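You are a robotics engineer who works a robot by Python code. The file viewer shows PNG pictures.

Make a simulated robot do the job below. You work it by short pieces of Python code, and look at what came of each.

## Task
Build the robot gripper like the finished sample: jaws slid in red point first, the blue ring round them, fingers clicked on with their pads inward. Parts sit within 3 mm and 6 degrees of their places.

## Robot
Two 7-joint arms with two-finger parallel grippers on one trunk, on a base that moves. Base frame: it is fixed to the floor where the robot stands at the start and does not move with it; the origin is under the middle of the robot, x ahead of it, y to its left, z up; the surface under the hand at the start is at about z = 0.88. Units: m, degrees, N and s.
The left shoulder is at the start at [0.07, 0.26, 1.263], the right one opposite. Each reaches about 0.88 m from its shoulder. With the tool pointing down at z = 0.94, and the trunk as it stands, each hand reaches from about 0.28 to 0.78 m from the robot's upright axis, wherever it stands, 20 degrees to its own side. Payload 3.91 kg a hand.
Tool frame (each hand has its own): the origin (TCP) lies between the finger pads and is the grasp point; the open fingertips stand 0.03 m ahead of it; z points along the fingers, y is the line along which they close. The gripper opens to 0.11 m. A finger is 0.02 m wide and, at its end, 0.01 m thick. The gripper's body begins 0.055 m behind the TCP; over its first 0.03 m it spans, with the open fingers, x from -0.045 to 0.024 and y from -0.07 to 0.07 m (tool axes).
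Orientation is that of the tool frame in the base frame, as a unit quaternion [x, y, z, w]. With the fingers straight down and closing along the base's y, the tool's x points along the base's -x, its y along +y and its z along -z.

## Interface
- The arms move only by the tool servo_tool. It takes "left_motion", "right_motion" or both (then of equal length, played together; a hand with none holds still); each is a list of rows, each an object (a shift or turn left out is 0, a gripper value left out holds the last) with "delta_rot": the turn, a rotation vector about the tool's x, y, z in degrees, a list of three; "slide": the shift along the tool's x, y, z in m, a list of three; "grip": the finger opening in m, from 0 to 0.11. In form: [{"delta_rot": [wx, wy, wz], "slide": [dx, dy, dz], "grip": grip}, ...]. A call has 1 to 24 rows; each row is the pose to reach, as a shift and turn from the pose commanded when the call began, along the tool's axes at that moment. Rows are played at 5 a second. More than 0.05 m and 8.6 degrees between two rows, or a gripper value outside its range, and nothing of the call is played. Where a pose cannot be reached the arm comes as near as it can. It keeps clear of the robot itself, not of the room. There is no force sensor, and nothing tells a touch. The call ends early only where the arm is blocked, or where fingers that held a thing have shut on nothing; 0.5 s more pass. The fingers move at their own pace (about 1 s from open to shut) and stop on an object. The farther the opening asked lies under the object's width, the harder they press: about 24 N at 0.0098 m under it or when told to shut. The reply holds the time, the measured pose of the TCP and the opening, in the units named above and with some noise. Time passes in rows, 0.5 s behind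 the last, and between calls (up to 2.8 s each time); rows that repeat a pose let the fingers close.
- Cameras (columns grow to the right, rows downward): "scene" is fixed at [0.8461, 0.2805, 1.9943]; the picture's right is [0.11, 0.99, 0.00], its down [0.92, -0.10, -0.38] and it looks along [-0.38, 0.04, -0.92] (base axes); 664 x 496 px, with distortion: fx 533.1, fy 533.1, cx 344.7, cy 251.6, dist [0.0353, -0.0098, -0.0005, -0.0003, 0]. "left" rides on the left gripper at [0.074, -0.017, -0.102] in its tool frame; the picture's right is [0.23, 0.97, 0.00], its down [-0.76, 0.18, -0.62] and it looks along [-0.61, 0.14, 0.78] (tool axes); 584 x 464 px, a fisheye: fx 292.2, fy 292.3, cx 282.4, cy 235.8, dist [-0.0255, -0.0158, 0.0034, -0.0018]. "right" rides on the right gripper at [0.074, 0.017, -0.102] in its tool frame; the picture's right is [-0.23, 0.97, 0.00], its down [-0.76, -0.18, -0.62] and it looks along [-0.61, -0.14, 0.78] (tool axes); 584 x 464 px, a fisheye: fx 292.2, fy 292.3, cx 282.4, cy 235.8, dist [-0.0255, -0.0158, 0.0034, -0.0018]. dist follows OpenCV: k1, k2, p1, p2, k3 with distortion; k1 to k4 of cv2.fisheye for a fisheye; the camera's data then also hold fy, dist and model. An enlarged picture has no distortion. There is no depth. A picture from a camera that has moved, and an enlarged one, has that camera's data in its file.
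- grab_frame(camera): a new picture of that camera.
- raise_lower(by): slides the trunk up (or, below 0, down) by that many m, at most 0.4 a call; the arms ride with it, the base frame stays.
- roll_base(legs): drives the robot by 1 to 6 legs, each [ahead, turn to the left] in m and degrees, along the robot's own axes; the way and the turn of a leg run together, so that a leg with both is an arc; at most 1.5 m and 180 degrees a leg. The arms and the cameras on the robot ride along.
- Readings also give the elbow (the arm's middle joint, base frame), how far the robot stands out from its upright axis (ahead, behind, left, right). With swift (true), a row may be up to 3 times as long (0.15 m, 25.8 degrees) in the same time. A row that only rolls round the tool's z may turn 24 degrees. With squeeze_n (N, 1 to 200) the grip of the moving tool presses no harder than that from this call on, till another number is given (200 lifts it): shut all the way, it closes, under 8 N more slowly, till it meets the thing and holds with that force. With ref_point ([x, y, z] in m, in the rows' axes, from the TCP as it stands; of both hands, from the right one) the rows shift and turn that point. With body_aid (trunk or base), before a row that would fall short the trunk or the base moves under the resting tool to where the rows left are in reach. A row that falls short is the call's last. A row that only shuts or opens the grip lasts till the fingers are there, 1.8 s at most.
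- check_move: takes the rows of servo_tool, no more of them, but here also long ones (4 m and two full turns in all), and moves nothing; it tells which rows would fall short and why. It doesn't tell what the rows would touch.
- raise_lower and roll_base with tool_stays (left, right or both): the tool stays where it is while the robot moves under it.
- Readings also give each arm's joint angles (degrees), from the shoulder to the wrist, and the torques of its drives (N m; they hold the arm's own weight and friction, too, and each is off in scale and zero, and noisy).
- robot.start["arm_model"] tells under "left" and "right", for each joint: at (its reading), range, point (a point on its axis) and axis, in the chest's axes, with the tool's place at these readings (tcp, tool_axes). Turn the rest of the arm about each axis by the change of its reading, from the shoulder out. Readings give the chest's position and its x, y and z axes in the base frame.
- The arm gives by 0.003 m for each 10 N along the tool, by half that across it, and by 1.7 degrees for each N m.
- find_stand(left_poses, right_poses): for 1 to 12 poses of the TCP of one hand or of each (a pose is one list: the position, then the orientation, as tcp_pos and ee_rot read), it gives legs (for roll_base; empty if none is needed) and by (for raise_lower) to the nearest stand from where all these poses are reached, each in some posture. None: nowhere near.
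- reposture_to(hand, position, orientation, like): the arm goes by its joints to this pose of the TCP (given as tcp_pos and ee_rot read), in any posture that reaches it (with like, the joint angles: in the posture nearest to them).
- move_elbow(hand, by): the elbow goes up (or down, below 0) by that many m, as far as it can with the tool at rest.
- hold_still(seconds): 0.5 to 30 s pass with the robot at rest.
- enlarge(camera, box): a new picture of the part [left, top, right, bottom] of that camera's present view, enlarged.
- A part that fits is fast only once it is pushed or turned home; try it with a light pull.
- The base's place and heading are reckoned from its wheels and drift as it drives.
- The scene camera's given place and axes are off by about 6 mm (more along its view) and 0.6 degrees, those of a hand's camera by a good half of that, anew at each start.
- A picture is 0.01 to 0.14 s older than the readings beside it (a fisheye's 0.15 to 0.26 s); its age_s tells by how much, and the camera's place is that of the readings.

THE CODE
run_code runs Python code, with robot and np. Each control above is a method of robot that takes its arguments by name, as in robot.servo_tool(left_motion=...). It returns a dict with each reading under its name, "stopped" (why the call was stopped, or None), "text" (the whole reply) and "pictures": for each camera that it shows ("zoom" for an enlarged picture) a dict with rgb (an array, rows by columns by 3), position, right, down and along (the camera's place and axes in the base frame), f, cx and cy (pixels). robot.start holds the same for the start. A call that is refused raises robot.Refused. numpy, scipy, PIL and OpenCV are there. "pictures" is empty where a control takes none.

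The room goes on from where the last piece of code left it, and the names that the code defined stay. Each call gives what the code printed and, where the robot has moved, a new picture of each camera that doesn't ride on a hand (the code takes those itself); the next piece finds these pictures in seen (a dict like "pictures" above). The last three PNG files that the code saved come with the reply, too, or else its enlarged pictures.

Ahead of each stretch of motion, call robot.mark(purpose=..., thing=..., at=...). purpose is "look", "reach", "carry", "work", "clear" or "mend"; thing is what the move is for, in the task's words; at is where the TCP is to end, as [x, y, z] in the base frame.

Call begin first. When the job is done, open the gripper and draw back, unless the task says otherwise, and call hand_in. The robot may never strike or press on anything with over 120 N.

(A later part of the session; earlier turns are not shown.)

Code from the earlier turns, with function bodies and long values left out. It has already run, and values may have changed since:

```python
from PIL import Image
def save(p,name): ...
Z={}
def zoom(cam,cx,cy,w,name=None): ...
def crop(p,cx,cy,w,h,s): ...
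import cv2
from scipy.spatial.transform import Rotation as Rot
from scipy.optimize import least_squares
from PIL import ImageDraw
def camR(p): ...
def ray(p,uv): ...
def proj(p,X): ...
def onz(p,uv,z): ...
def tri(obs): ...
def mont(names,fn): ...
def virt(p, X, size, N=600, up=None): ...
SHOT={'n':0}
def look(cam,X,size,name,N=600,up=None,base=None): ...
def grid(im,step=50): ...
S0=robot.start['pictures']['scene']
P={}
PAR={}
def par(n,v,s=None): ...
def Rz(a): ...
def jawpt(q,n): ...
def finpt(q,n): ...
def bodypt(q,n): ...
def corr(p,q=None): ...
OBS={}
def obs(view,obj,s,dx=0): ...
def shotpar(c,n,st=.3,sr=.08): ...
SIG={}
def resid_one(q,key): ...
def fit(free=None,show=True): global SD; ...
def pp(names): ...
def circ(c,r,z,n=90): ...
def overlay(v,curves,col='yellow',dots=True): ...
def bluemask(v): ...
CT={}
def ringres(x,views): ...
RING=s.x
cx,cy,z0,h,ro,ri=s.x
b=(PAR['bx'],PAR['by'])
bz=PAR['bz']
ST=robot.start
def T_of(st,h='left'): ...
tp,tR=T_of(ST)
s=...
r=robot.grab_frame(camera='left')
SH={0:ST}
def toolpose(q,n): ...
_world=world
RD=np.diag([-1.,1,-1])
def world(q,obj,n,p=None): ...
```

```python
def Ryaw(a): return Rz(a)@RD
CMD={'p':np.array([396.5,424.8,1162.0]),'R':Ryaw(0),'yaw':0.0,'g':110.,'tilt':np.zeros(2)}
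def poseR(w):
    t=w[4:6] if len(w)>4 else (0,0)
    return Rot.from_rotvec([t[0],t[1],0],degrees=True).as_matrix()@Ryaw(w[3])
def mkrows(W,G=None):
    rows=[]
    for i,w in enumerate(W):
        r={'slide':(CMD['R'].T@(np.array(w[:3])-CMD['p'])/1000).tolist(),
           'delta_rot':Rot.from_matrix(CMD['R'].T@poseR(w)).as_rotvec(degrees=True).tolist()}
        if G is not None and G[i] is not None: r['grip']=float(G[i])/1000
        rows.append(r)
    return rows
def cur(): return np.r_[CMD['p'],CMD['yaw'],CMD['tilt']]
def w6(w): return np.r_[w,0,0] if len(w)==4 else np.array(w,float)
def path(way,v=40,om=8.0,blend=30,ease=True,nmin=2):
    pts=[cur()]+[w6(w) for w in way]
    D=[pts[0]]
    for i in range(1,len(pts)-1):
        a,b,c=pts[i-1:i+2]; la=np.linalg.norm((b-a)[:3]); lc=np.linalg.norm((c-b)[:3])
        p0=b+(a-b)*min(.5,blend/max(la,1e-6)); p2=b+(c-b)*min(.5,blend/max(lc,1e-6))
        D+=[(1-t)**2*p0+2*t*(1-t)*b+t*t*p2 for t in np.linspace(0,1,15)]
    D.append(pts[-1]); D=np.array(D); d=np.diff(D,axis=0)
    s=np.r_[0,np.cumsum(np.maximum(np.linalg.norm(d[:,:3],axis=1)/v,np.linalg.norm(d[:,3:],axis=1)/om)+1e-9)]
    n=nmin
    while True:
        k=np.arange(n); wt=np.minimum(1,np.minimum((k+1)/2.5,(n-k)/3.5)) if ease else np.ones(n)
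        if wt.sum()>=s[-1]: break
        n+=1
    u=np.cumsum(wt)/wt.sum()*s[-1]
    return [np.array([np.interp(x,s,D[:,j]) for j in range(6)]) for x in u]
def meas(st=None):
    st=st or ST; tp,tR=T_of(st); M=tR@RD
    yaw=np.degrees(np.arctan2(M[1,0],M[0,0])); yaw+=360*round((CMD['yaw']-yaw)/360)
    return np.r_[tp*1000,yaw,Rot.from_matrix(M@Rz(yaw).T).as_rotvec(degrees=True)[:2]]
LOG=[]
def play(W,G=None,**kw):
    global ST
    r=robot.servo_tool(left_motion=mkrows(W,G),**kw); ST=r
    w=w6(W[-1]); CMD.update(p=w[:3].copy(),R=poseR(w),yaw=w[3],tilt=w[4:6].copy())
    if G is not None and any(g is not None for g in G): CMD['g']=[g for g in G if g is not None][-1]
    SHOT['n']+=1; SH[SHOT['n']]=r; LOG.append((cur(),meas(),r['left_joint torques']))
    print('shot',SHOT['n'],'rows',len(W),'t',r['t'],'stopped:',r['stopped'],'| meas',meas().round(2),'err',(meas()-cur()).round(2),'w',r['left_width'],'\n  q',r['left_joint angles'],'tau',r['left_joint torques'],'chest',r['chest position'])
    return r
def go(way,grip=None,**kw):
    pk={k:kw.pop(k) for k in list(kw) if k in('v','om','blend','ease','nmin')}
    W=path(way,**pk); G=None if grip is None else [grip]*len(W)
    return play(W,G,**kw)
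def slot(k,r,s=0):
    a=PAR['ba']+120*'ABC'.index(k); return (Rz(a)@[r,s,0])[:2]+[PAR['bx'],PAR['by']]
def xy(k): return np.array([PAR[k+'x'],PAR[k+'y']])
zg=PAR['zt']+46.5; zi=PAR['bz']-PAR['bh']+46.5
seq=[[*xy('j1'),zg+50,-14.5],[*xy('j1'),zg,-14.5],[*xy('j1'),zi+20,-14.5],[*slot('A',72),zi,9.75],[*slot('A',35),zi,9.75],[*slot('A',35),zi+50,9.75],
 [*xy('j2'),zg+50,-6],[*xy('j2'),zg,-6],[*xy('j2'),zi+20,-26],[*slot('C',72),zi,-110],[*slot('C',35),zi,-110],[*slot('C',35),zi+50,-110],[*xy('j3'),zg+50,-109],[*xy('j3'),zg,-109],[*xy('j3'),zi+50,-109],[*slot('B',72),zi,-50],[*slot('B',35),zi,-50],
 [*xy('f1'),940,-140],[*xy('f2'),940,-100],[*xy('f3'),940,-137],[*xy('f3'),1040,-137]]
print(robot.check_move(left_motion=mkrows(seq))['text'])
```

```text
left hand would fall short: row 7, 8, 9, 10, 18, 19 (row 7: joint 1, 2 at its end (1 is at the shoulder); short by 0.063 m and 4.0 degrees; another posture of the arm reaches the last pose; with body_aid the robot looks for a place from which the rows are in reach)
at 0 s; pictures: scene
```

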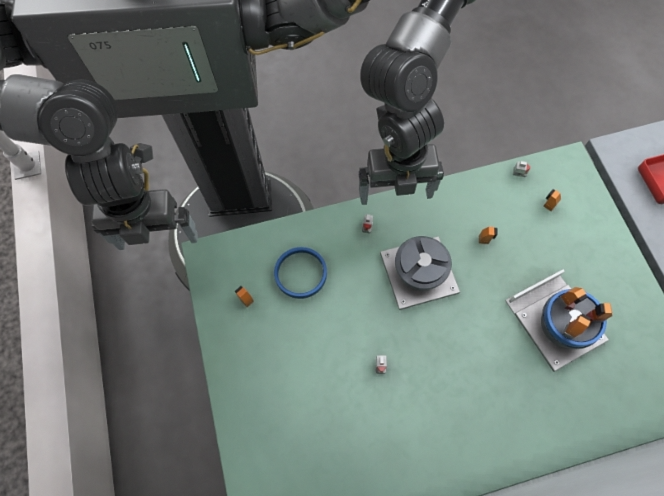

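```python
AM=robot.start['arm_model']
def FK(q,h='left',chest=np.array([0,0,1.2621])):
    m=AM[h]; R=np.eye(3); t=np.zeros(3); pts=[]
    for i in range(7):
        p=np.array(m['point'][i]); pts.append(R@p+t+chest)
        Ri=cv2.Rodrigues(np.array(m['axis'][i])/np.linalg.norm(m['axis'][i])*np.radians(q[i]-m['at'][i]))[0]
        t=t+R@(p-Ri@p); R=R@Ri
    return R@m['tcp']+t+chest, R@np.array(m['tool_axes']).T, np.array(pts)
RG=np.array(AM['left']['range'])
def IK(w,q0,h='left',wm=0.0,chest=np.array([0,0,1.2621])):
    Rt=poseR(w6(w))
    def f(q):
        p,R,_=FK(q,h,chest)
        return np.r_[(p*1000-w[:3]),np.degrees(cv2.Rodrigues(Rt.T@R)[0].ravel())*5,(q-q0)*0.002, wm*((q-RG.mean(1))/(RG[:,1]-RG[:,0])*2)**3]
    s=least_squares(f,np.clip(q0,RG[:,0]+.1,RG[:,1]-.1),bounds=(RG[:,0],RG[:,1]),max_nfev=60)
    return s.x,np.linalg.norm(s.fun[:6])
rng=np.random.default_rng(0)
for w in [seq[0],seq[3],seq[7],seq[17]]:
    print('pose',np.round(w)); sols=[]
    for i in range(25):
        q,e=IK(np.array(w),rng.uniform(RG[:,0],RG[:,1]),wm=3)
        if e<1 and all(np.abs(q-s).max()>15 for s in sols): sols.append(q)
    for q in sols: print('  ',q.round(),'margin',np.minimum(q-RG[:,0],RG[:,1]-q).min().round(),'elbow',FK(q)[2][3].round(2))
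```

```text
pose [331. 391. 977. -14.]
   [-48. 129.  17. 139. -47.  -8. 144.] margin 5.0 elbow [0.27 0.55 1.41]
   [113.  -7. 127. 139.  51.  -8. 134.] margin 5.0 elbow [0.43 0.24 1.39]
   [ 113.   66. -126.  140.  -73.   -6.  146.] margin 4.0 elbow [0.24 0.59 1.31]
pose [389. 478. 997.  10.]
   [-40. 122.  13. 121. -52.   7. 148.] margin 23.0 elbow [0.23 0.58 1.4 ]
   [ 117.   72. -124.  119.  -78.    3.  145.] margin 6.0 elbow [0.2  0.61 1.31]
   [115.   1. 122. 121.  50.   7. 163.] margin 9.0 elbow [0.42 0.29 1.41]
pose [651. 379. 927.  -6.]
   [  46.    9.    4.   66.    8. -113.  -23.] margin 2.0 elbow [0.36 0.32 1.02]
   [  92.   26. -120.   51.  -68.   19.  112.] margin 16.0 elbow [0.42 0.4  1.26]
   [  91.   -4.  116.   50.   70.   18. -145.] margin 14.0 elbow [0.45 0.26 1.26]
pose [ 485.  108.  940. -140.]
   [ 100.   12. -119.  104.  -62.    4.   40.] margin 22.0 elbow [0.44 0.31 1.31]
at 0 s; pictures: none, as the robot has not moved
```

```python
seq2=seq[:17]+[[437-18,228-50,923,-20],[*slot('A',0)+(Rz(249.75)@[54,0,0])[:2],994,-20],[437+53,228+9,923,-80],[*slot('A',0)+(Rz(9.75)@[54,0,0])[:2],994,-80],
 [*xy('f1'),935,-140],[*xy('f1'),1060,-140],[*slot('C',35),1060,-110],[*xy('f2'),935,-100],[*slot('B',35),1060,-50],[*xy('f3'),935,-137],[*xy('f3'),1060,-137],[*slot('A',35),1060,10],[*slot('A',35),1100,10]]
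for q0 in ([113,66,-126,140,-73,-6,146],[113,-7,127,139,51,-8,134]):
    q=np.array(q0,float); print()
    for w in seq2:
        q,e=IK(np.array(w),q,wm=3); print(np.round(w),q.round(),'e %.1f'%e,'margin',np.minimum(q-RG[:,0],RG[:,1]-q).min().round(),FK(q)[2][3].round(2))
```

```text
[331. 391. 977. -14.] [ 113.   66. -126.  140.  -73.   -6.  146.] e 0.1 margin 4.0 [0.24 0.59 1.31]
[331. 391. 927. -14.] [  99.   66. -121.  136.  -71.  -14.  142.] e 0.1 margin 8.0 [0.25 0.59 1.27]
[ 331.  391. 1017.  -14.] [ 123.   65. -129.  142.  -75.    2.  148.] e 0.1 margin 2.0 [0.23 0.59 1.34]
[389. 478. 997.  10.] [ 117.   72. -125.  119.  -78.    3.  145.] e 0.1 margin 6.0 [0.2  0.61 1.31]
[426. 484. 997.  10.] [ 115.   68. -125.  111.  -76.    5.  141.] e 0.0 margin 8.0 [0.23 0.6  1.32]
[ 426.  484. 1047.   10.] [ 127.   66. -131.  112.  -79.   11.  142.] e 0.1 margin 5.0 [0.22 0.6  1.35]
[651. 379. 977.  -6.] [  99.   27. -124.   55.  -69.   23.  114.] e 0.0 margin 15.0 [0.42 0.41 1.3 ]
[651. 379. 927.  -6.] [  92.   26. -120.   51.  -68.   19.  112.] e 0.0 margin 16.0 [0.42 0.4  1.26]
[ 651.  379. 1017.  -26.] [ 105.   27. -129.   58.  -69.   28.   96.] e 0.0 margin 15.0 [0.41 0.41 1.33]
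[ 485.  558.  997. -110.] [ 112.   63. -126.   86.  -74.   11.    1.] e 0.0 margin 10.0 [0.26 0.59 1.32]
[ 472.  523.  997. -110.] [ 113.   64. -126.   95.  -74.    9.    9.] e 0.0 margin 10.0 [0.25 0.59 1.32]
[ 472.  523. 1047. -110.] [ 124.   62. -132.   96.  -77.   14.   10.] e 0.0 margin 7.0 [0.25 0.58 1.36]
[ 230.  768.  977. -109.] [  2. 111. -51.  85. -42.  25. -24.] e 0.0 margin 36.0 [0.09 0.62 1.38]
[ 230.  768.  927. -109.] [ -1. 106. -50.  82. -41.  22. -24.] e 0.0 margin 41.0 [0.09 0.63 1.34]
[ 230.  768. 1047. -109.] [  4. 119. -50.  86. -46.  31. -24.] e 0.0 margin 28.0 [0.08 0.6  1.43]
[506. 435. 997. -50.] [-56. 136.  28. 101. -50.  17.  90.] e 0.1 margin 10.0 [0.32 0.51 1.4 ]
[483. 463. 997. -50.] [-53. 132.  23. 104. -49.  15.  87.] e 0.0 margin 13.0 [0.3  0.53 1.4 ]
[419 178 923 -20] [-66. 147.  43. 129. -43.  -4. 156.] e 78.6 margin 0.0 [0.38 0.45 1.38]
[442. 440. 994. -20.] [-50. 130.  23. 115. -50.   9. 123.] e 0.0 margin 16.0 [0.28 0.54 1.4 ]
[490 237 923 -80] [-66. 147.  39. 116. -42.   2.  85.] e 55.3 margin 0.0 [0.38 0.45 1.37]
[514. 500. 994. -80.] [-56. 134.  22.  93. -47.  21.  51.] e 0.1 margin 10.0 [0.31 0.52 1.39]
[ 485.  108.  935. -140.] [-66. 147.  49. 122. -43.   2.  34.] e 129.5 margin 0.0 [0.38 0.45 1.38]
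[ 485.  108. 1060. -140.] [-66. 147.  71. 121. -63.  12.  39.] e 88.4 margin 0.0 [0.38 0.44 1.39]
[ 472.  523. 1060. -110.] [-40. 130.  16. 100. -54.  24.  17.] e 0.0 margin 17.0 [0.25 0.55 1.43]
[ 396.  650.  935. -100.] [-47. 117.   1.  89. -41.  18.  10.] e 0.0 margin 19.0 [0.22 0.6  1.35]
[ 483.  463. 1060.  -50.] [-44. 133.  24. 105. -55.  22.  87.] e 0.0 margin 14.0 [0.28 0.53 1.43]
[ 328.  820.  935. -137.] [-58. 114. -14.  57. -22.  44. -39.] e 0.1 margin 8.0 [0.21 0.61 1.31]
[ 328.  820. 1060. -137.] [-35. 119. -25.  59. -40.  50. -51.] e 0.0 margin 28.0 [0.19 0.6  1.39]
[ 426.  484. 1060.   10.] [-34. 126.  16. 114. -57.  17. 146.] e 0.0 margin 21.0 [0.22 0.56 1.44]
[ 426.  484. 1100.   10.] [-29. 128.  16. 114. -59.  23. 145.] e 0.0 margin 19.0 [0.21 0.55 1.46]

[331. 391. 977. -14.] [113.  -7. 127. 139.  51.  -8. 134.] e 0.1 margin 5.0 [0.43 0.24 1.39]
[331. 391. 927. -14.] [104.  -7. 129. 135.  53. -14. 136.] e 0.1 margin 9.0 [0.44 0.24 1.34]
[ 331.  391. 1017.  -14.] [120.  -8. 124. 141.  49.  -1. 132.] e 0.1 margin 3.0 [0.41 0.23 1.44]
[389. 478. 997.  10.] [115.   1. 122. 121.  50.   7. 163.] e 0.0 margin 9.0 [0.42 0.29 1.41]
[426. 484. 997.  10.] [116.   2. 125. 113.  48.  11. 169.] e 0.0 margin 3.0 [0.42 0.3  1.41]
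[ 426.  484. 1047.   10.] [123.   0. 123. 115.  48.  17. 168.] e 0.0 margin 4.0 [0.4  0.29 1.45]
[651. 379. 977.  -6.] [112.  -0. 147.  79.  35.  27. 172.] e 57.1 margin 0.0 [0.43 0.28 1.38]
[651. 379. 927.  -6.] [107.   0. 147.  77.  35.  23. 172.] e 62.0 margin 0.0 [0.44 0.28 1.35]
[ 651.  379. 1017.  -26.] [111.  -0. 145.  67.  44.  39. 171.] e 0.1 margin 1.0 [0.43 0.28 1.38]
[ 485.  558.  997. -110.] [109.  10. 120.  89.  57.  19.  60.] e 0.0 margin 27.0 [0.42 0.35 1.37]
[ 472.  523.  997. -110.] [110.   5. 120.  98.  56.  16.  58.] e 0.0 margin 27.0 [0.43 0.32 1.38]
[ 472.  523. 1047. -110.] [116.   3. 117.  99.  58.  21.  58.] e 0.0 margin 26.0 [0.41 0.31 1.41]
[ 230.  768.  977. -109.] [119.  48. 110.  83.  50.  23.  25.] e 0.0 margin 34.0 [0.28 0.56 1.36]
[ 230.  768.  927. -109.] [109.  50. 117.  80.  50.  19.  27.] e 0.0 margin 30.0 [0.28 0.57 1.32]
[ 230.  768. 1047. -109.] [129.  44. 101.  86.  51.  30.  24.] e 0.0 margin 33.0 [0.27 0.54 1.42]
[506. 435. 997. -50.] [112.  -6. 126. 101.  53.  16. 127.] e 0.0 margin 17.0 [0.43 0.24 1.39]
[483. 463. 997. -50.] [112.  -3. 124. 103.  54.  14. 122.] e 0.0 margin 20.0 [0.43 0.27 1.39]
[419 178 923 -20] [111. -23. 147. 122.  48.  -4. 163.] e 69.7 margin 0.0 [0.41 0.13 1.37]
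[442. 440. 994. -20.] [114.  -5. 126. 115.  51.   9. 145.] e 0.0 margin 18.0 [0.42 0.25 1.4 ]
[490 237 923 -80] [111. -23. 147. 108.  41.   6. 113.] e 16.1 margin 0.0 [0.41 0.13 1.37]
[514. 500. 994. -80.] [109.   2. 122.  91.  57.  18.  97.] e 0.0 margin 25.0 [0.43 0.3  1.37]
[ 485.  108.  935. -140.] [108. -23. 147.  93.  54.  16.  66.] e 104.6 margin 0.0 [0.41 0.13 1.35]
[ 485.  108. 1060. -140.] [125. -23. 147.  98.  61.  29.  69.] e 105.9 margin 0.0 [0.37 0.13 1.45]
[ 472.  523. 1060. -110.] [120.   5. 121. 100.  52.  24.  56.] e 0.0 margin 26.0 [0.4  0.32 1.44]
[ 396.  650.  935. -100.] [102.  25. 119.  87.  57.  13.  58.] e 0.0 margin 27.0 [0.4  0.44 1.32]
[ 483.  463. 1060.  -50.] [120.  -4. 122. 105.  54.  22. 121.] e 0.0 margin 19.0 [0.41 0.26 1.44]
[ 328.  820.  935. -137.] [100.  56. 129.  45.  56.  36.  22.] e 0.1 margin 18.0 [0.26 0.59 1.28]
[ 328.  820. 1060. -137.] [126.  51. 116.  55.  52.  47.  15.] e 0.0 margin 31.0 [0.25 0.57 1.38]
[ 426.  484. 1060.   10.] [124.   0. 123. 115.  47.  19. 168.] e 0.0 margin 4.0 [0.39 0.29 1.46]
[ 426.  484. 1100.   10.] [129.  -1. 121. 115.  47.  25. 168.] e 0.0 margin 4.0 [0.37 0.28 1.49]
at 0 s; pictures: none, as the robot has not moved
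```

```python
def mark(purpose,thing,w): robot.mark(purpose=purpose,thing=thing,at=[float(x)/1000 for x in w[:3]])
def edges(kind):
    E=[]
    def loop(t): return [(f'{t}_FL',f'{t}_FR'),(f'{t}_FR',f'{t}_RR'),(f'{t}_RR',f'{t}_RL'),(f'{t}_RL',f'{t}_FL')]
    return E
JN=[f'{t}_{c}' for t in ('top','bb','ten','fb','ft') for c in ('FL','FR','RL','RR')]+['nose_L','nose_R','noseb_L','noseb_R','nb_RL','nb_RR','fc_L','fc_R']
FN=[f'{t}_{c}' for t in ('top','base','seam') for c in ('FL','FR','RL','RR')]+['knee_RL','knee_RR']
BN=[f'{t}_{k}{s}' for t in ('m','c','fl','u') for k in 'ABC' for s in 'LR']+['wedge']
GN=['Nn','Nf','Pn','Pf']
def names(o): return BN if o=='b' else GN if o=='g' else JN if 'j' in o[:2] else FN
def pred(v,o,N=None):
    N=N or names(o); return dict(zip(N,proj(corr(Z[v]),np.array([world(PAR,o,n,Z[v]) for n in N])/1000)))
def showpred(v,objs,fn=None,pr=True):
    im=Image.fromarray(Z[v]['rgb'].copy()); d=ImageDraw.Draw(im)
    for o in objs:
        pd=pred(v,o)
        for n,u in pd.items(): d.ellipse([u[0]-1.5,u[1]-1.5,u[0]+1.5,u[1]+1.5],fill='yellow' if o!='b' else 'cyan')
        if pr: print(v,o,';'.join(f'{n} {u[0]:.0f} {u[1]:.0f}' for n,u in pd.items() if 0<=u[0]<im.width and 0<=u[1]<im.height))
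    if fn: im.save(fn)
    return np.array(im)
a=PAR['j1a']
mark('reach','jaw',[*xy('j1'),zg])
go([[*xy('j1'),zg+100,a],[*xy('j1'),zg+40,a]],grip=50,blend=50)
look('left',np.r_[xy('j1'),905]/1000,0.07,'l1j1',N=800); showpred('l1j1',['j1'],'m1.png')
tp,tR=T_of(ST); look('left',tp+tR@[0,0,0.03],0.09,'l1tip',N=800); showpred('l1tip',['g'],'m2.png')
save(robot.grab_frame(camera='left')['pictures']['left'],'m3.png')
```

```text
shot 1 rows 8 t 2.3 stopped: None | meas [331.4  391.1  967.9  -14.59   0.26   0.2 ] err [ 0.41  0.26  0.55 -0.08  0.26  0.2 ] w 0.0503 
  q [-52.0, 125.4, 23.8, 138.6, -52.0, -8.8, 144.0] tau [16.81, 9.16, 4.73, 0.47, 0.12, 0.12, 0.06] chest [0.0011, 0.0004, 1.2619]
l1j1 j1 top_FL 482 584;top_FR 266 539;top_RL 548 355;top_RR 321 305;bb_FL 476 502;bb_FR 276 460;bb_RL 537 286;bb_RR 327 240;ten_FL 428 602;ten_FR 339 584;ten_RL 467 460;ten_RR 376 441;fb_FL 438 512;fb_FR 279 478;fb_RL 536 234;fb_RR 326 187;ft_FL 439 540;ft_FR 276 506;ft_RL 539 256;ft_RR 324 208;nose_L 372 650;nose_R 332 641;noseb_L 375 564;noseb_R 337 557;nb_RL 491 245;nb_RR 373 219;fc_L 466 518;fc_R 262 475
l1tip g Nn 189 293;Nf 163 442;Pn 647 391;Pf 595 528
at 2 s; pictures: scene, m1.png, m2.png, m3.png
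```

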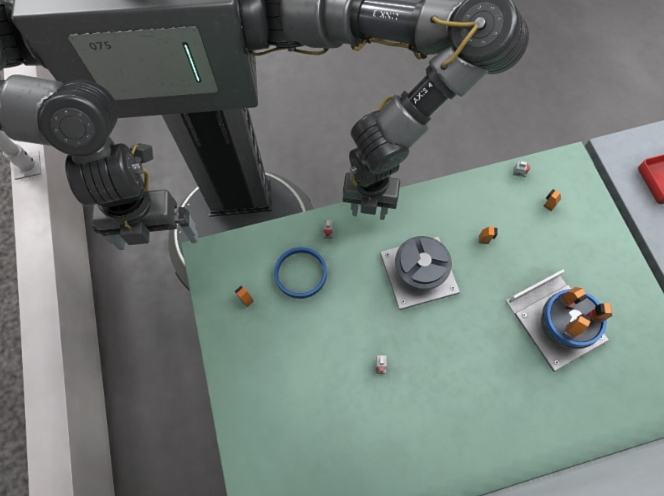

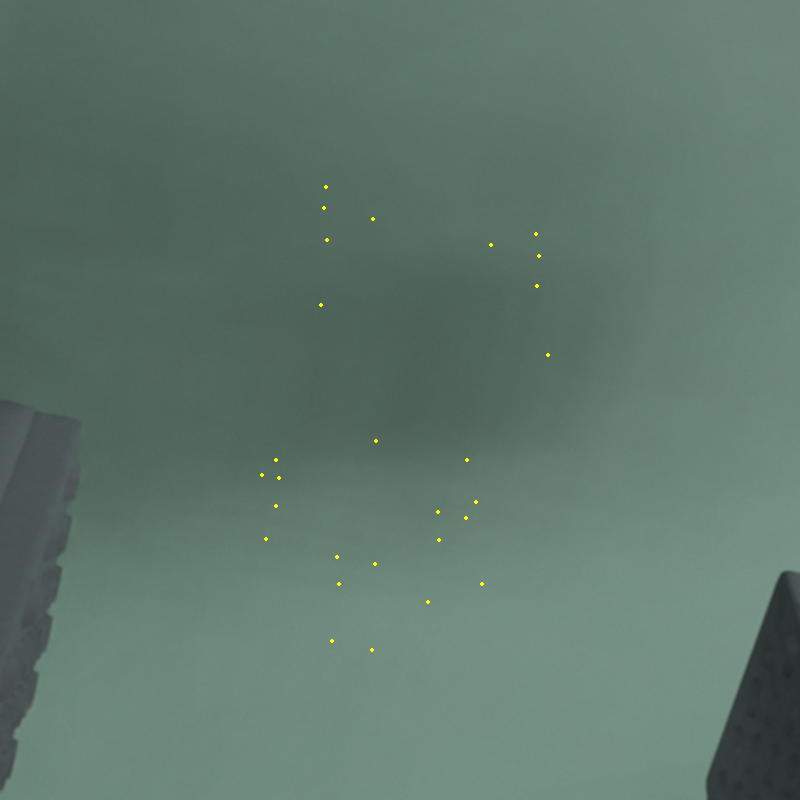

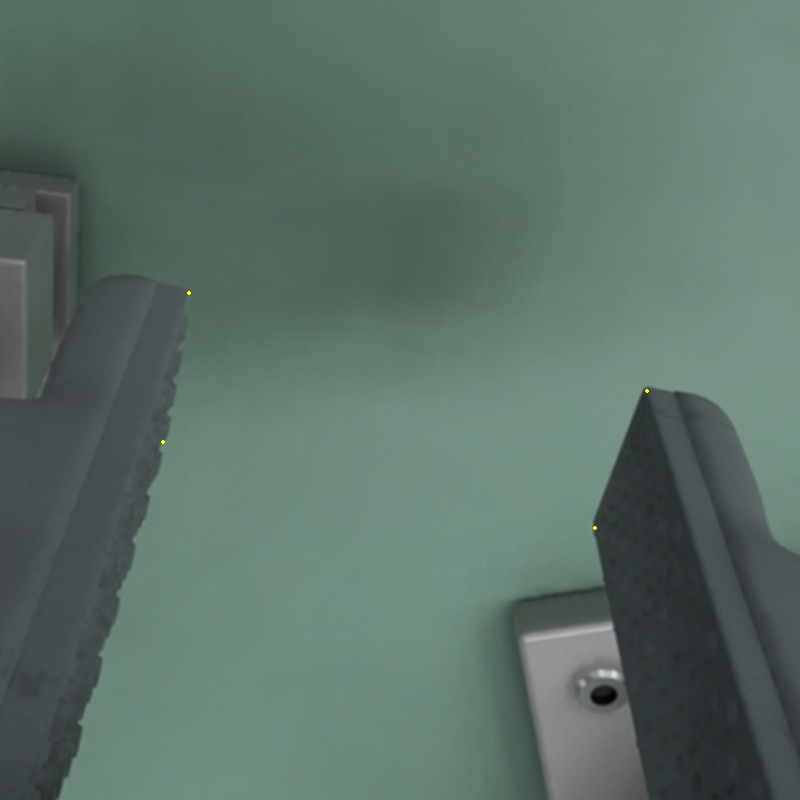

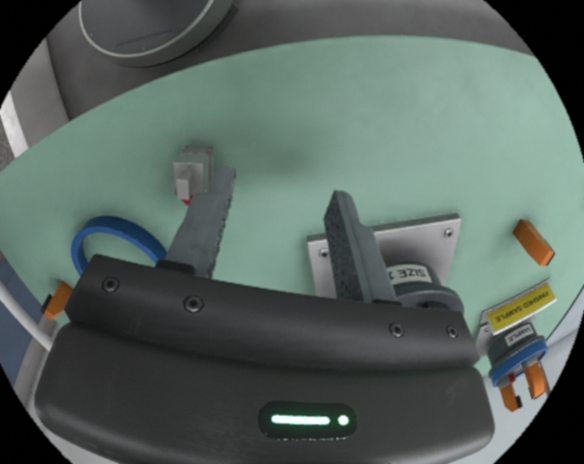

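```python
X=onz(corr(dict(S0,cam='scene',shot=0)),(328,228),0.903)[0]; print(X)
look('scene',X,0.07,'s1j1'); look('left',X,0.07,'l1j1'); look('right',X,0.07,'r1j1')
mont(['s1j1','l1j1','r1j1'],'m1.png')
ims=[]
for k in ['j2','j3','f1','f2','f3']:
    look('scene',P[k],0.08,'tmp',N=380); ims.append(showpred('tmp',[k],pr=False))
Image.fromarray(np.hstack(ims)).save('m2.png')
look('scene',P['body'],0.135,'tmp',N=700); a=showpred('tmp',['b'],pr=False)
look('scene',P['ring'],0.14,'tmp',N=700); cx,cy,z0,h,ro,ri=RING=least_squares(ringres,RING,args=(list(CT),),loss='soft_l1',f_scale=.3).x; print(RING)
Image.fromarray(np.hstack([a,overlay('tmp',[circ((cx,cy),r,z) for r in (ro,ri) for z in (z0,z0+h)])])).save('m3.png')
```

```text
[0.3394 0.2988 0.903 ]
[434.729  228.4939 881.9436  16.6906  57.5863  50.3861]
at 2 s; pictures: m1.png, m2.png, m3.png
```

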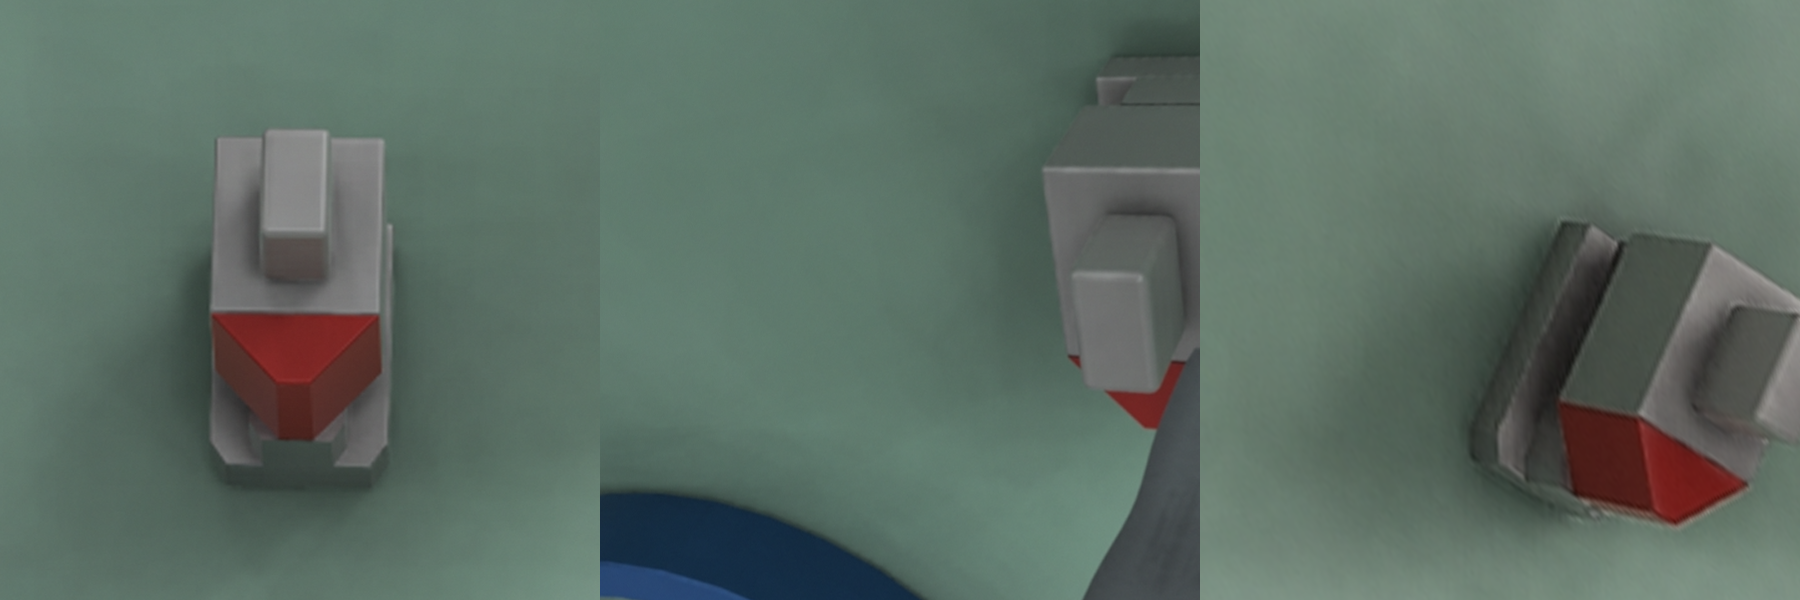

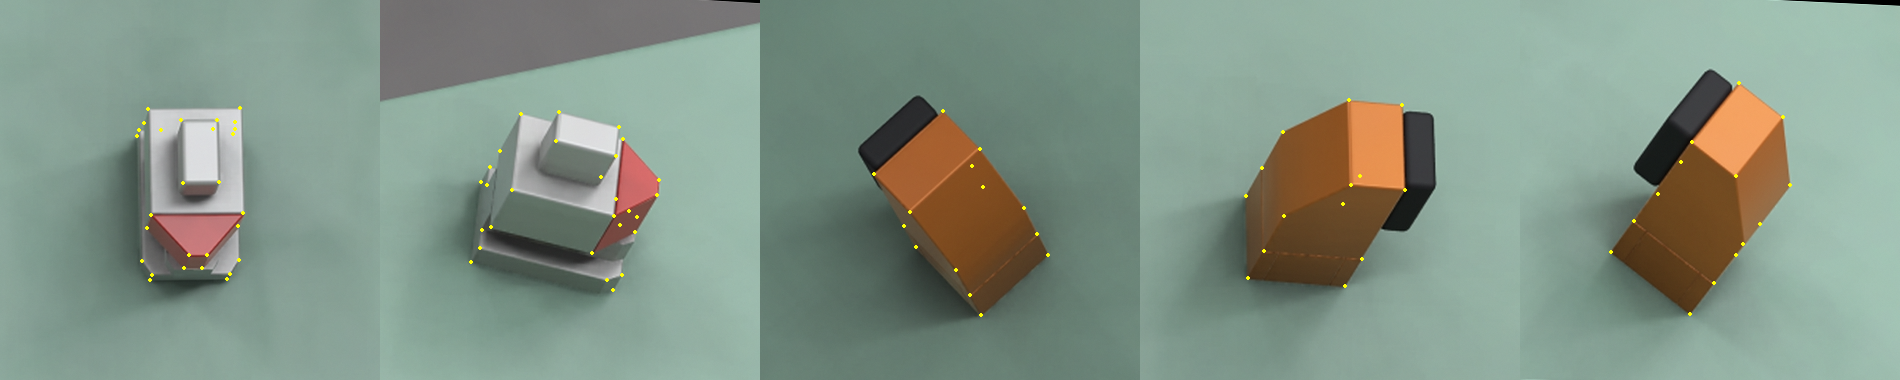

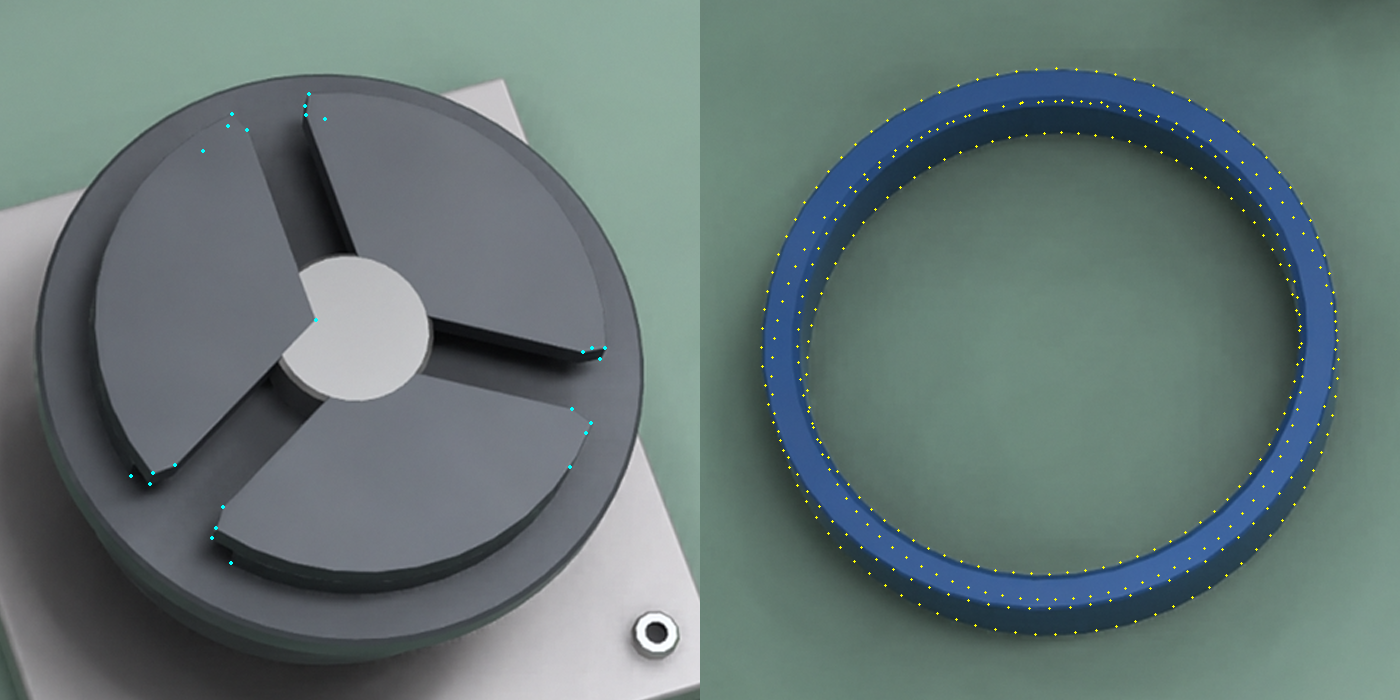

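```python
g=robot.grab_frame(camera='scene')['pictures']['scene']; save(g,'m2.png'); print(g['age_s'])
look('scene',X,0.1,'s1j1'); look('left',X,0.1,'l1j1'); look('right',X,0.1,'r1j1')
print([Z[v+'_raw']['age_s'] for v in ['s1j1','l1j1','r1j1']], Z['l1j1']['position'],Z['l1tip']['position'])
mont(['s1j1','l1j1','r1j1'],'m1.png')
```

```text
0.067
[0.067, 0.238, 0.213] [0.2557 0.3929 1.07  ] [0.2557 0.3929 1.07  ]
at 2 s; pictures: m2.png, m1.png
```

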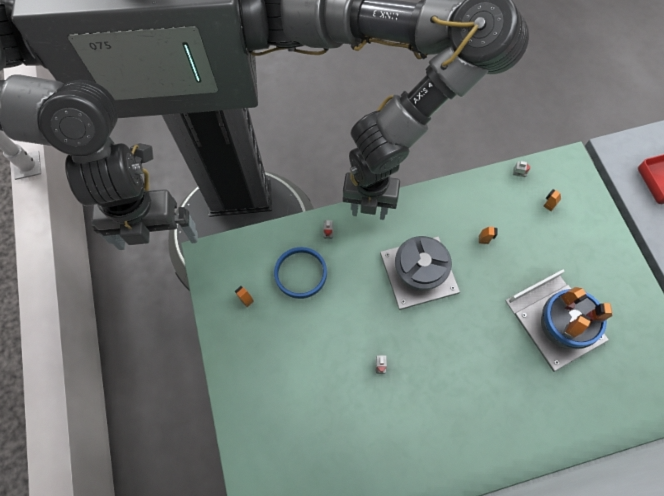

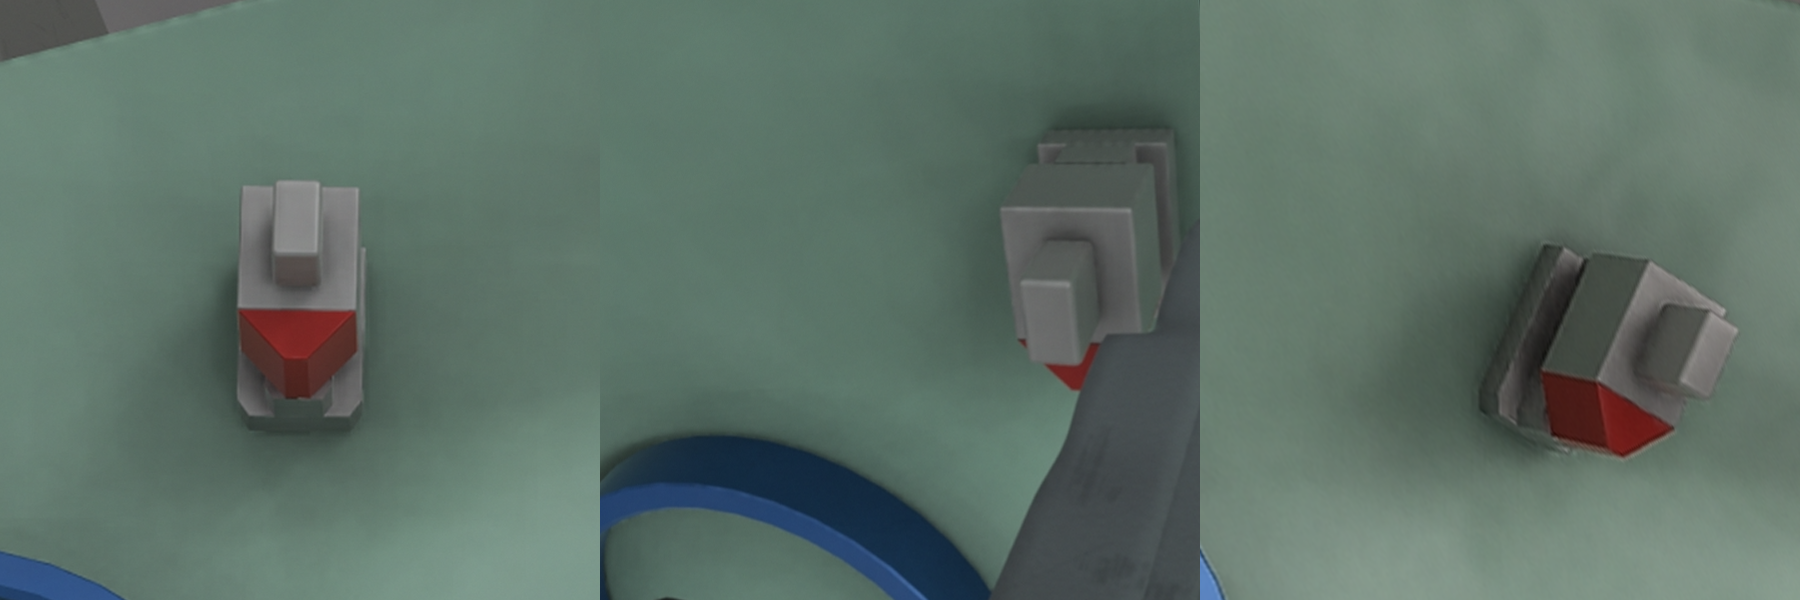

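```python
def wait(s=0.5):
    global ST
    r=robot.hold_still(seconds=s); ST=r; SHOT['n']+=1; SH[SHOT['n']]=r
    print('shot',SHOT['n'],'t',r['t'],'meas',meas().round(2),'err',(meas()-cur()).round(2),'w',r['left_width'])
mark('look','jaw',cur())
wait(1.0)
g=robot.grab_frame(camera='scene')['pictures']['scene']
a=g['rgb'].astype(int); m=(a[...,0]-a[...,1]>50)&(abs(a[...,1]-a[...,2])<15); m[:,400:]=0; m[300:]=0
ys,xs=np.nonzero(m); print(xs.mean(),ys.mean(),len(xs))
X=onz(corr(dict(S0,cam='scene',shot=0)),(xs.mean(),ys.mean()-3),0.903)[0]; print(X)
look('scene',X,0.07,'s2j1'); look('left',X,0.07,'l2j1'); look('right',X,0.07,'r2j1')
mont(['s2j1','l2j1','r2j1'],'m1.png')
```

```text
shot 2 t 3.3 meas [331.3  391.4  967.7  -14.48   0.26   0.2 ] err [0.31 0.56 0.35 0.03 0.26 0.2 ] w 0.0503
326.88235294117646 231.41176470588235 17
[0.3402 0.2962 0.903 ]
at 3 s; pictures: scene, m1.png
```

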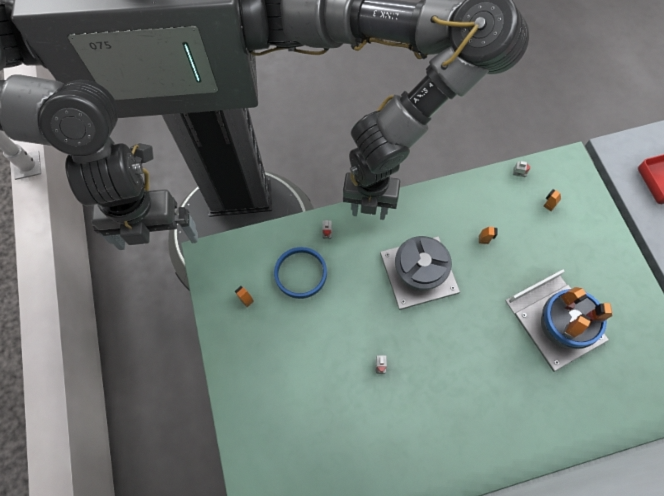

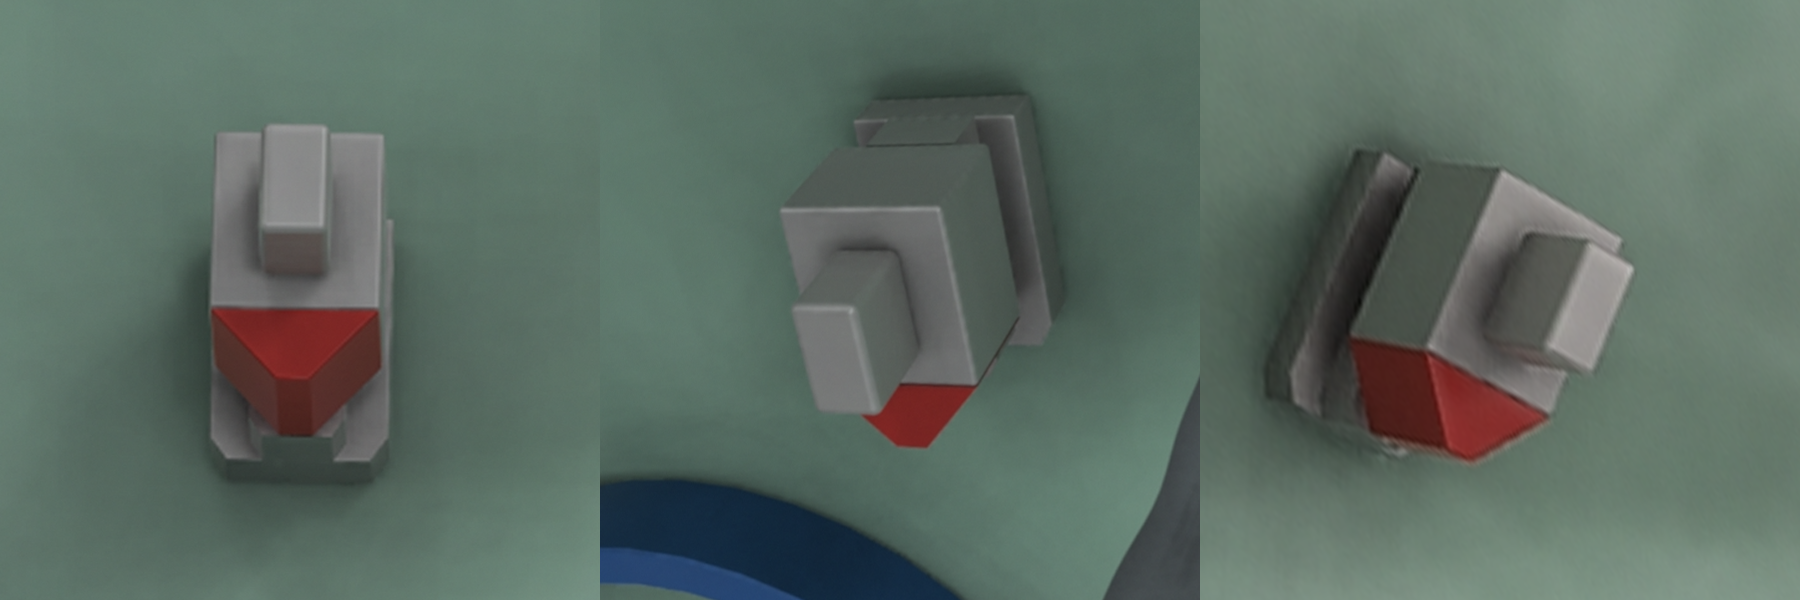

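```python
par('j4x',336,50);par('j4y',297,50);par('j4a',-8,30); shotpar('left',2); shotpar('right',2)
obs('s2j1','j4','top_RR 215 132;top_RL 384 135;top_FL 379 309;top_FR 211 307;nose_R 277 377;nose_L 310 377;ten_RR 263 124;ten_RL 329 125;ten_FL 327 228;ten_FR 261 226;fb_FR 227 480;fb_FL 371 482;ft_FR 225 459;ft_FL 371 461;fc_R 210 435;fc_L 389 437')
obs('l2j1','j4','top_RR 181 209;top_RL 340 208;top_FL 377 385;bb_RR 238 145;bb_RL 386 143;ft_RR 253 120;ft_RL 414 115;fb_RR 273 97;fb_RL 429 93;nb_RR 290 119;nb_RL 376 116;nose_R 297 446;nose_L 327 447;ten_RR 191 306;ten_RL 256 305;ten_FL 279 415;ten_FR 216 412')
obs('r2j1','j4','top_RR 303 169;top_FR 227 348;top_RL 423 239;top_FL 349 415;bb_FR 152 336;nose_R 246 447;nose_L 270 460;ten_RR 387 237;ten_RL 435 265;ten_FL 391 373;ten_FR 342 345;ft_RR 184 152')
obs('l1tip','g','Nn 190 290;Pn 646 386;Pf 593 527'); SIG['l1tip']=2.5; shotpar('left',1)
fit(show=False); print({k:np.abs(resid_one(PAR,k)).max().round(1) for k in list(OBS)[-4:]})
CAMP=[f'left_{a}{i}' for a in 'tr' for i in range(3)]
pp(CAMP+['zt','bx','by','bz','ba','j4x','j4y','j4a'])
zg=PAR['zt']+46.5; a=PAR['j4a']
W=path([[*xy('j4'),zg+40,a],[*xy('j4'),zg,a]],blend=15)
print(robot.check_move(left_motion=mkrows(W))['text'])
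```

```text
{('s2j1', 'j4'): np.float64(2.7), ('l2j1', 'j4'): np.float64(3.5), ('r2j1', 'j4'): np.float64(1.8), ('l1tip', 'g'): np.float64(3.8)}
left_t0=0.01±0.24; left_t1=-2.06±0.39; left_t2=-1.66±0.56; left_r0=-0.19±0.08; left_r1=-0.05±0.08; left_r2=-0.23±0.08; zt=880.52±0.81; bx=460.06±0.45; by=490.54±0.40; bz=962.95±0.68; ba=189.69±0.12; j4x=335.02±0.39; j4y=297.06±0.44; j4a=-7.15±0.17
every row is in reach
at 3 s; pictures: scene
```

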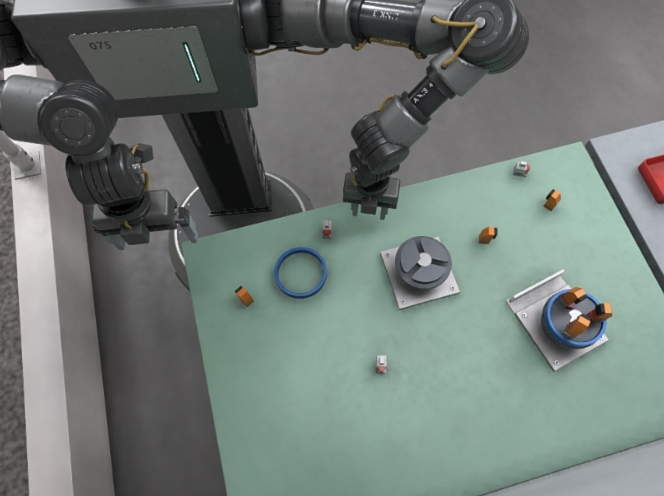

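```python
bias=np.array([0.35,0.4,0.45,0,0.2,0.15])
def B(w): return w6(w)-bias
mark('reach','jaw',[*xy('j4'),zg])
go([B([*xy('j4'),zg+42,a]),B([*xy('j4'),zg,a])],blend=20,v=28)
n=SHOT['n']; look('left',np.r_[xy('j4'),905]/1000,0.08,f'l{n}j',N=900); showpred(f'l{n}j',['j4','g'],'m1.png')
```

```text
shot 3 rows 7 t 5.4 stopped: None | meas [336.1  298.6  927.4   -6.88  -0.46   0.03] err [ 1.43  1.94  0.83  0.27 -0.26  0.18] w 0.0503 
  q [-66.7, 146.5, 28.2, 139.5, -41.0, -18.7, 169.4] tau [22.35, 2.47, 3.77, 2.34, 0.03, 0.2, 0.05] chest [0.0011, 0.0009, 1.2624]
l3j j4 top_FL 527 624;top_FR 317 582;top_RL 594 414;top_RR 368 366;bb_FL 524 528;bb_FR 331 488;bb_RL 585 330;bb_RR 378 285;ten_FL 473 663;ten_FR 385 646;ten_RL 513 534;ten_RR 420 515;fb_FL 489 520;fb_FR 338 489;fb_RL 584 267;fb_RR 380 221;ft_FL 489 552;ft_FR 333 521;ft_RL 588 293;ft_RR 376 247;nose_L 422 681;nose_R 382 674;noseb_L 427 583;noseb_R 391 576;nb_RL 540 283;nb_RR 425 258;fc_L 514 533;fc_R 320 493
l3j g Nn 209 290;Nf 179 471;Pn 762 405;Pf 699 572
at 5 s; pictures: scene, m1.png
```

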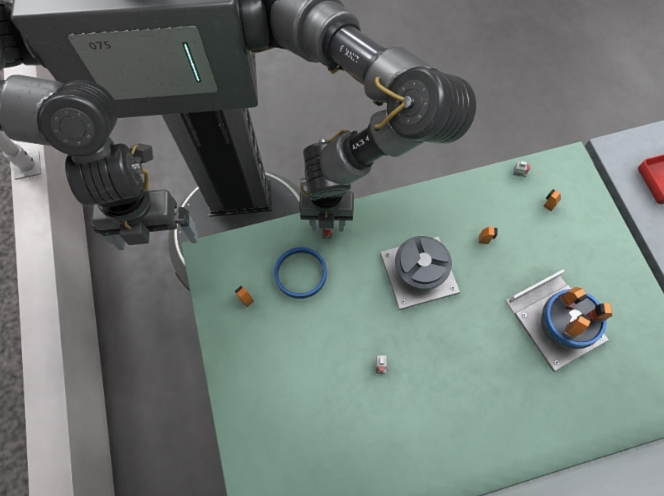

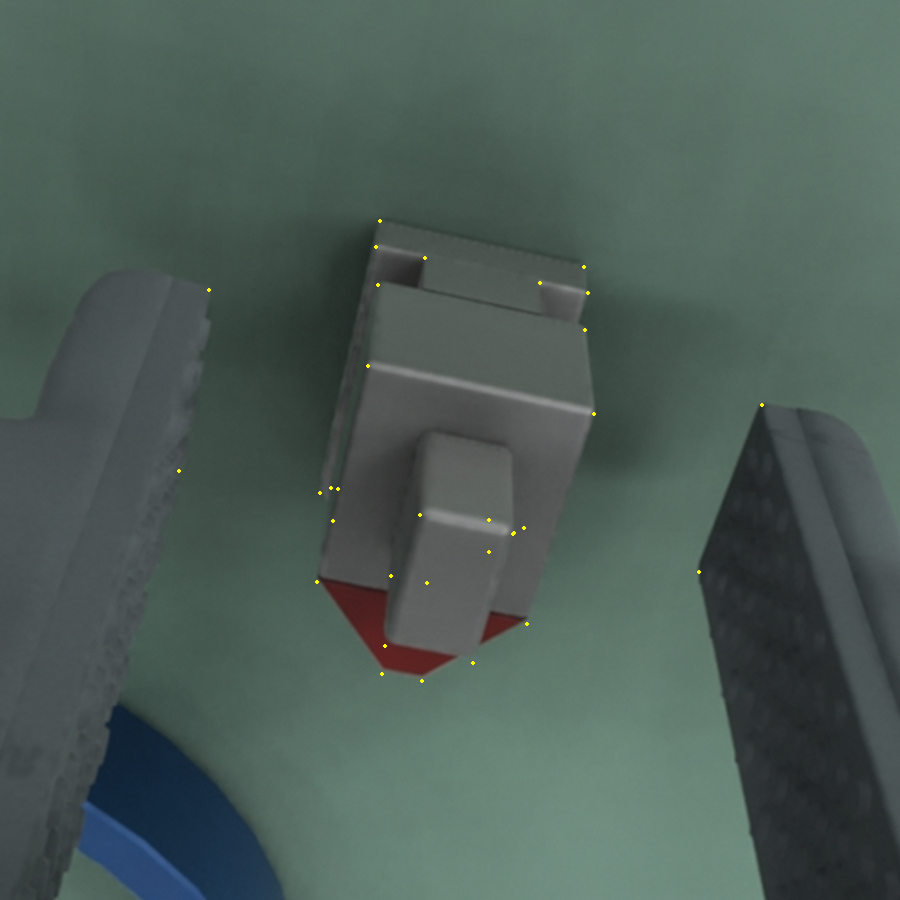

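```python
play([cur()],[0])
def heldinit(h,src,flip=False):
    tp,tR=toolpose(PAR,SHOT['n']); M=tR@RD
    o=M.T@(np.r_[xy(src),PAR['zt']]-tp)
    par(h+'x',o[0],2);par(h+'y',0,.5);par(h+'z',o[2],2);par(h+'a',180 if flip else 0,.7);par(h+'p',0,1.5);par(h+'r',0,.7); print(h,o)
heldinit('hj1','j4')
n=SHOT['n']; look('left',np.r_[xy('j4'),905]/1000,0.055,f'l{n}j',N=900); a1=showpred(f'l{n}j',['hj1','g'])
Image.fromarray(np.hstack([grid(Z[f'l{n}j']['rgb']),a1])).save('m1.png')
```

```text
shot 4 rows 1 t 6.5 stopped: None | meas [336.2  298.7  927.4   -6.88  -0.46   0.03] err [ 1.53  2.04  0.83  0.27 -0.26  0.18] w 0.0196 
  q [-66.7, 146.5, 28.1, 139.4, -41.0, -18.7, 169.3] tau [22.21, 3.28, 3.64, 1.83, 0.05, 0.11, 0.07] chest [0.0009, 0.0007, 1.2624]
hj1 [ -1.0001  -1.3996 -46.8923]
l4j hj1 top_FL 589 706;top_FR 284 649;top_RL 686 402;top_RR 357 335;bb_FL 580 566;bb_FR 300 512;bb_RL 668 278;bb_RR 368 216;ten_FL 515 765;ten_FR 386 741;ten_RL 572 577;ten_RR 437 550;fb_FL 527 555;fb_FR 307 512;fb_RL 664 186;fb_RR 367 123;ft_FL 528 602;ft_FR 301 558;ft_RL 670 225;ft_RR 363 160;nose_L 436 791;nose_R 378 780;noseb_L 439 647;noseb_R 387 637;nb_RL 601 211;nb_RR 434 175;fc_L 565 573;fc_R 282 518
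l4j g Nn 345 270;Nf 287 526;Pn 673 338;Pf 595 586
at 6 s; pictures: scene, m1.png
```

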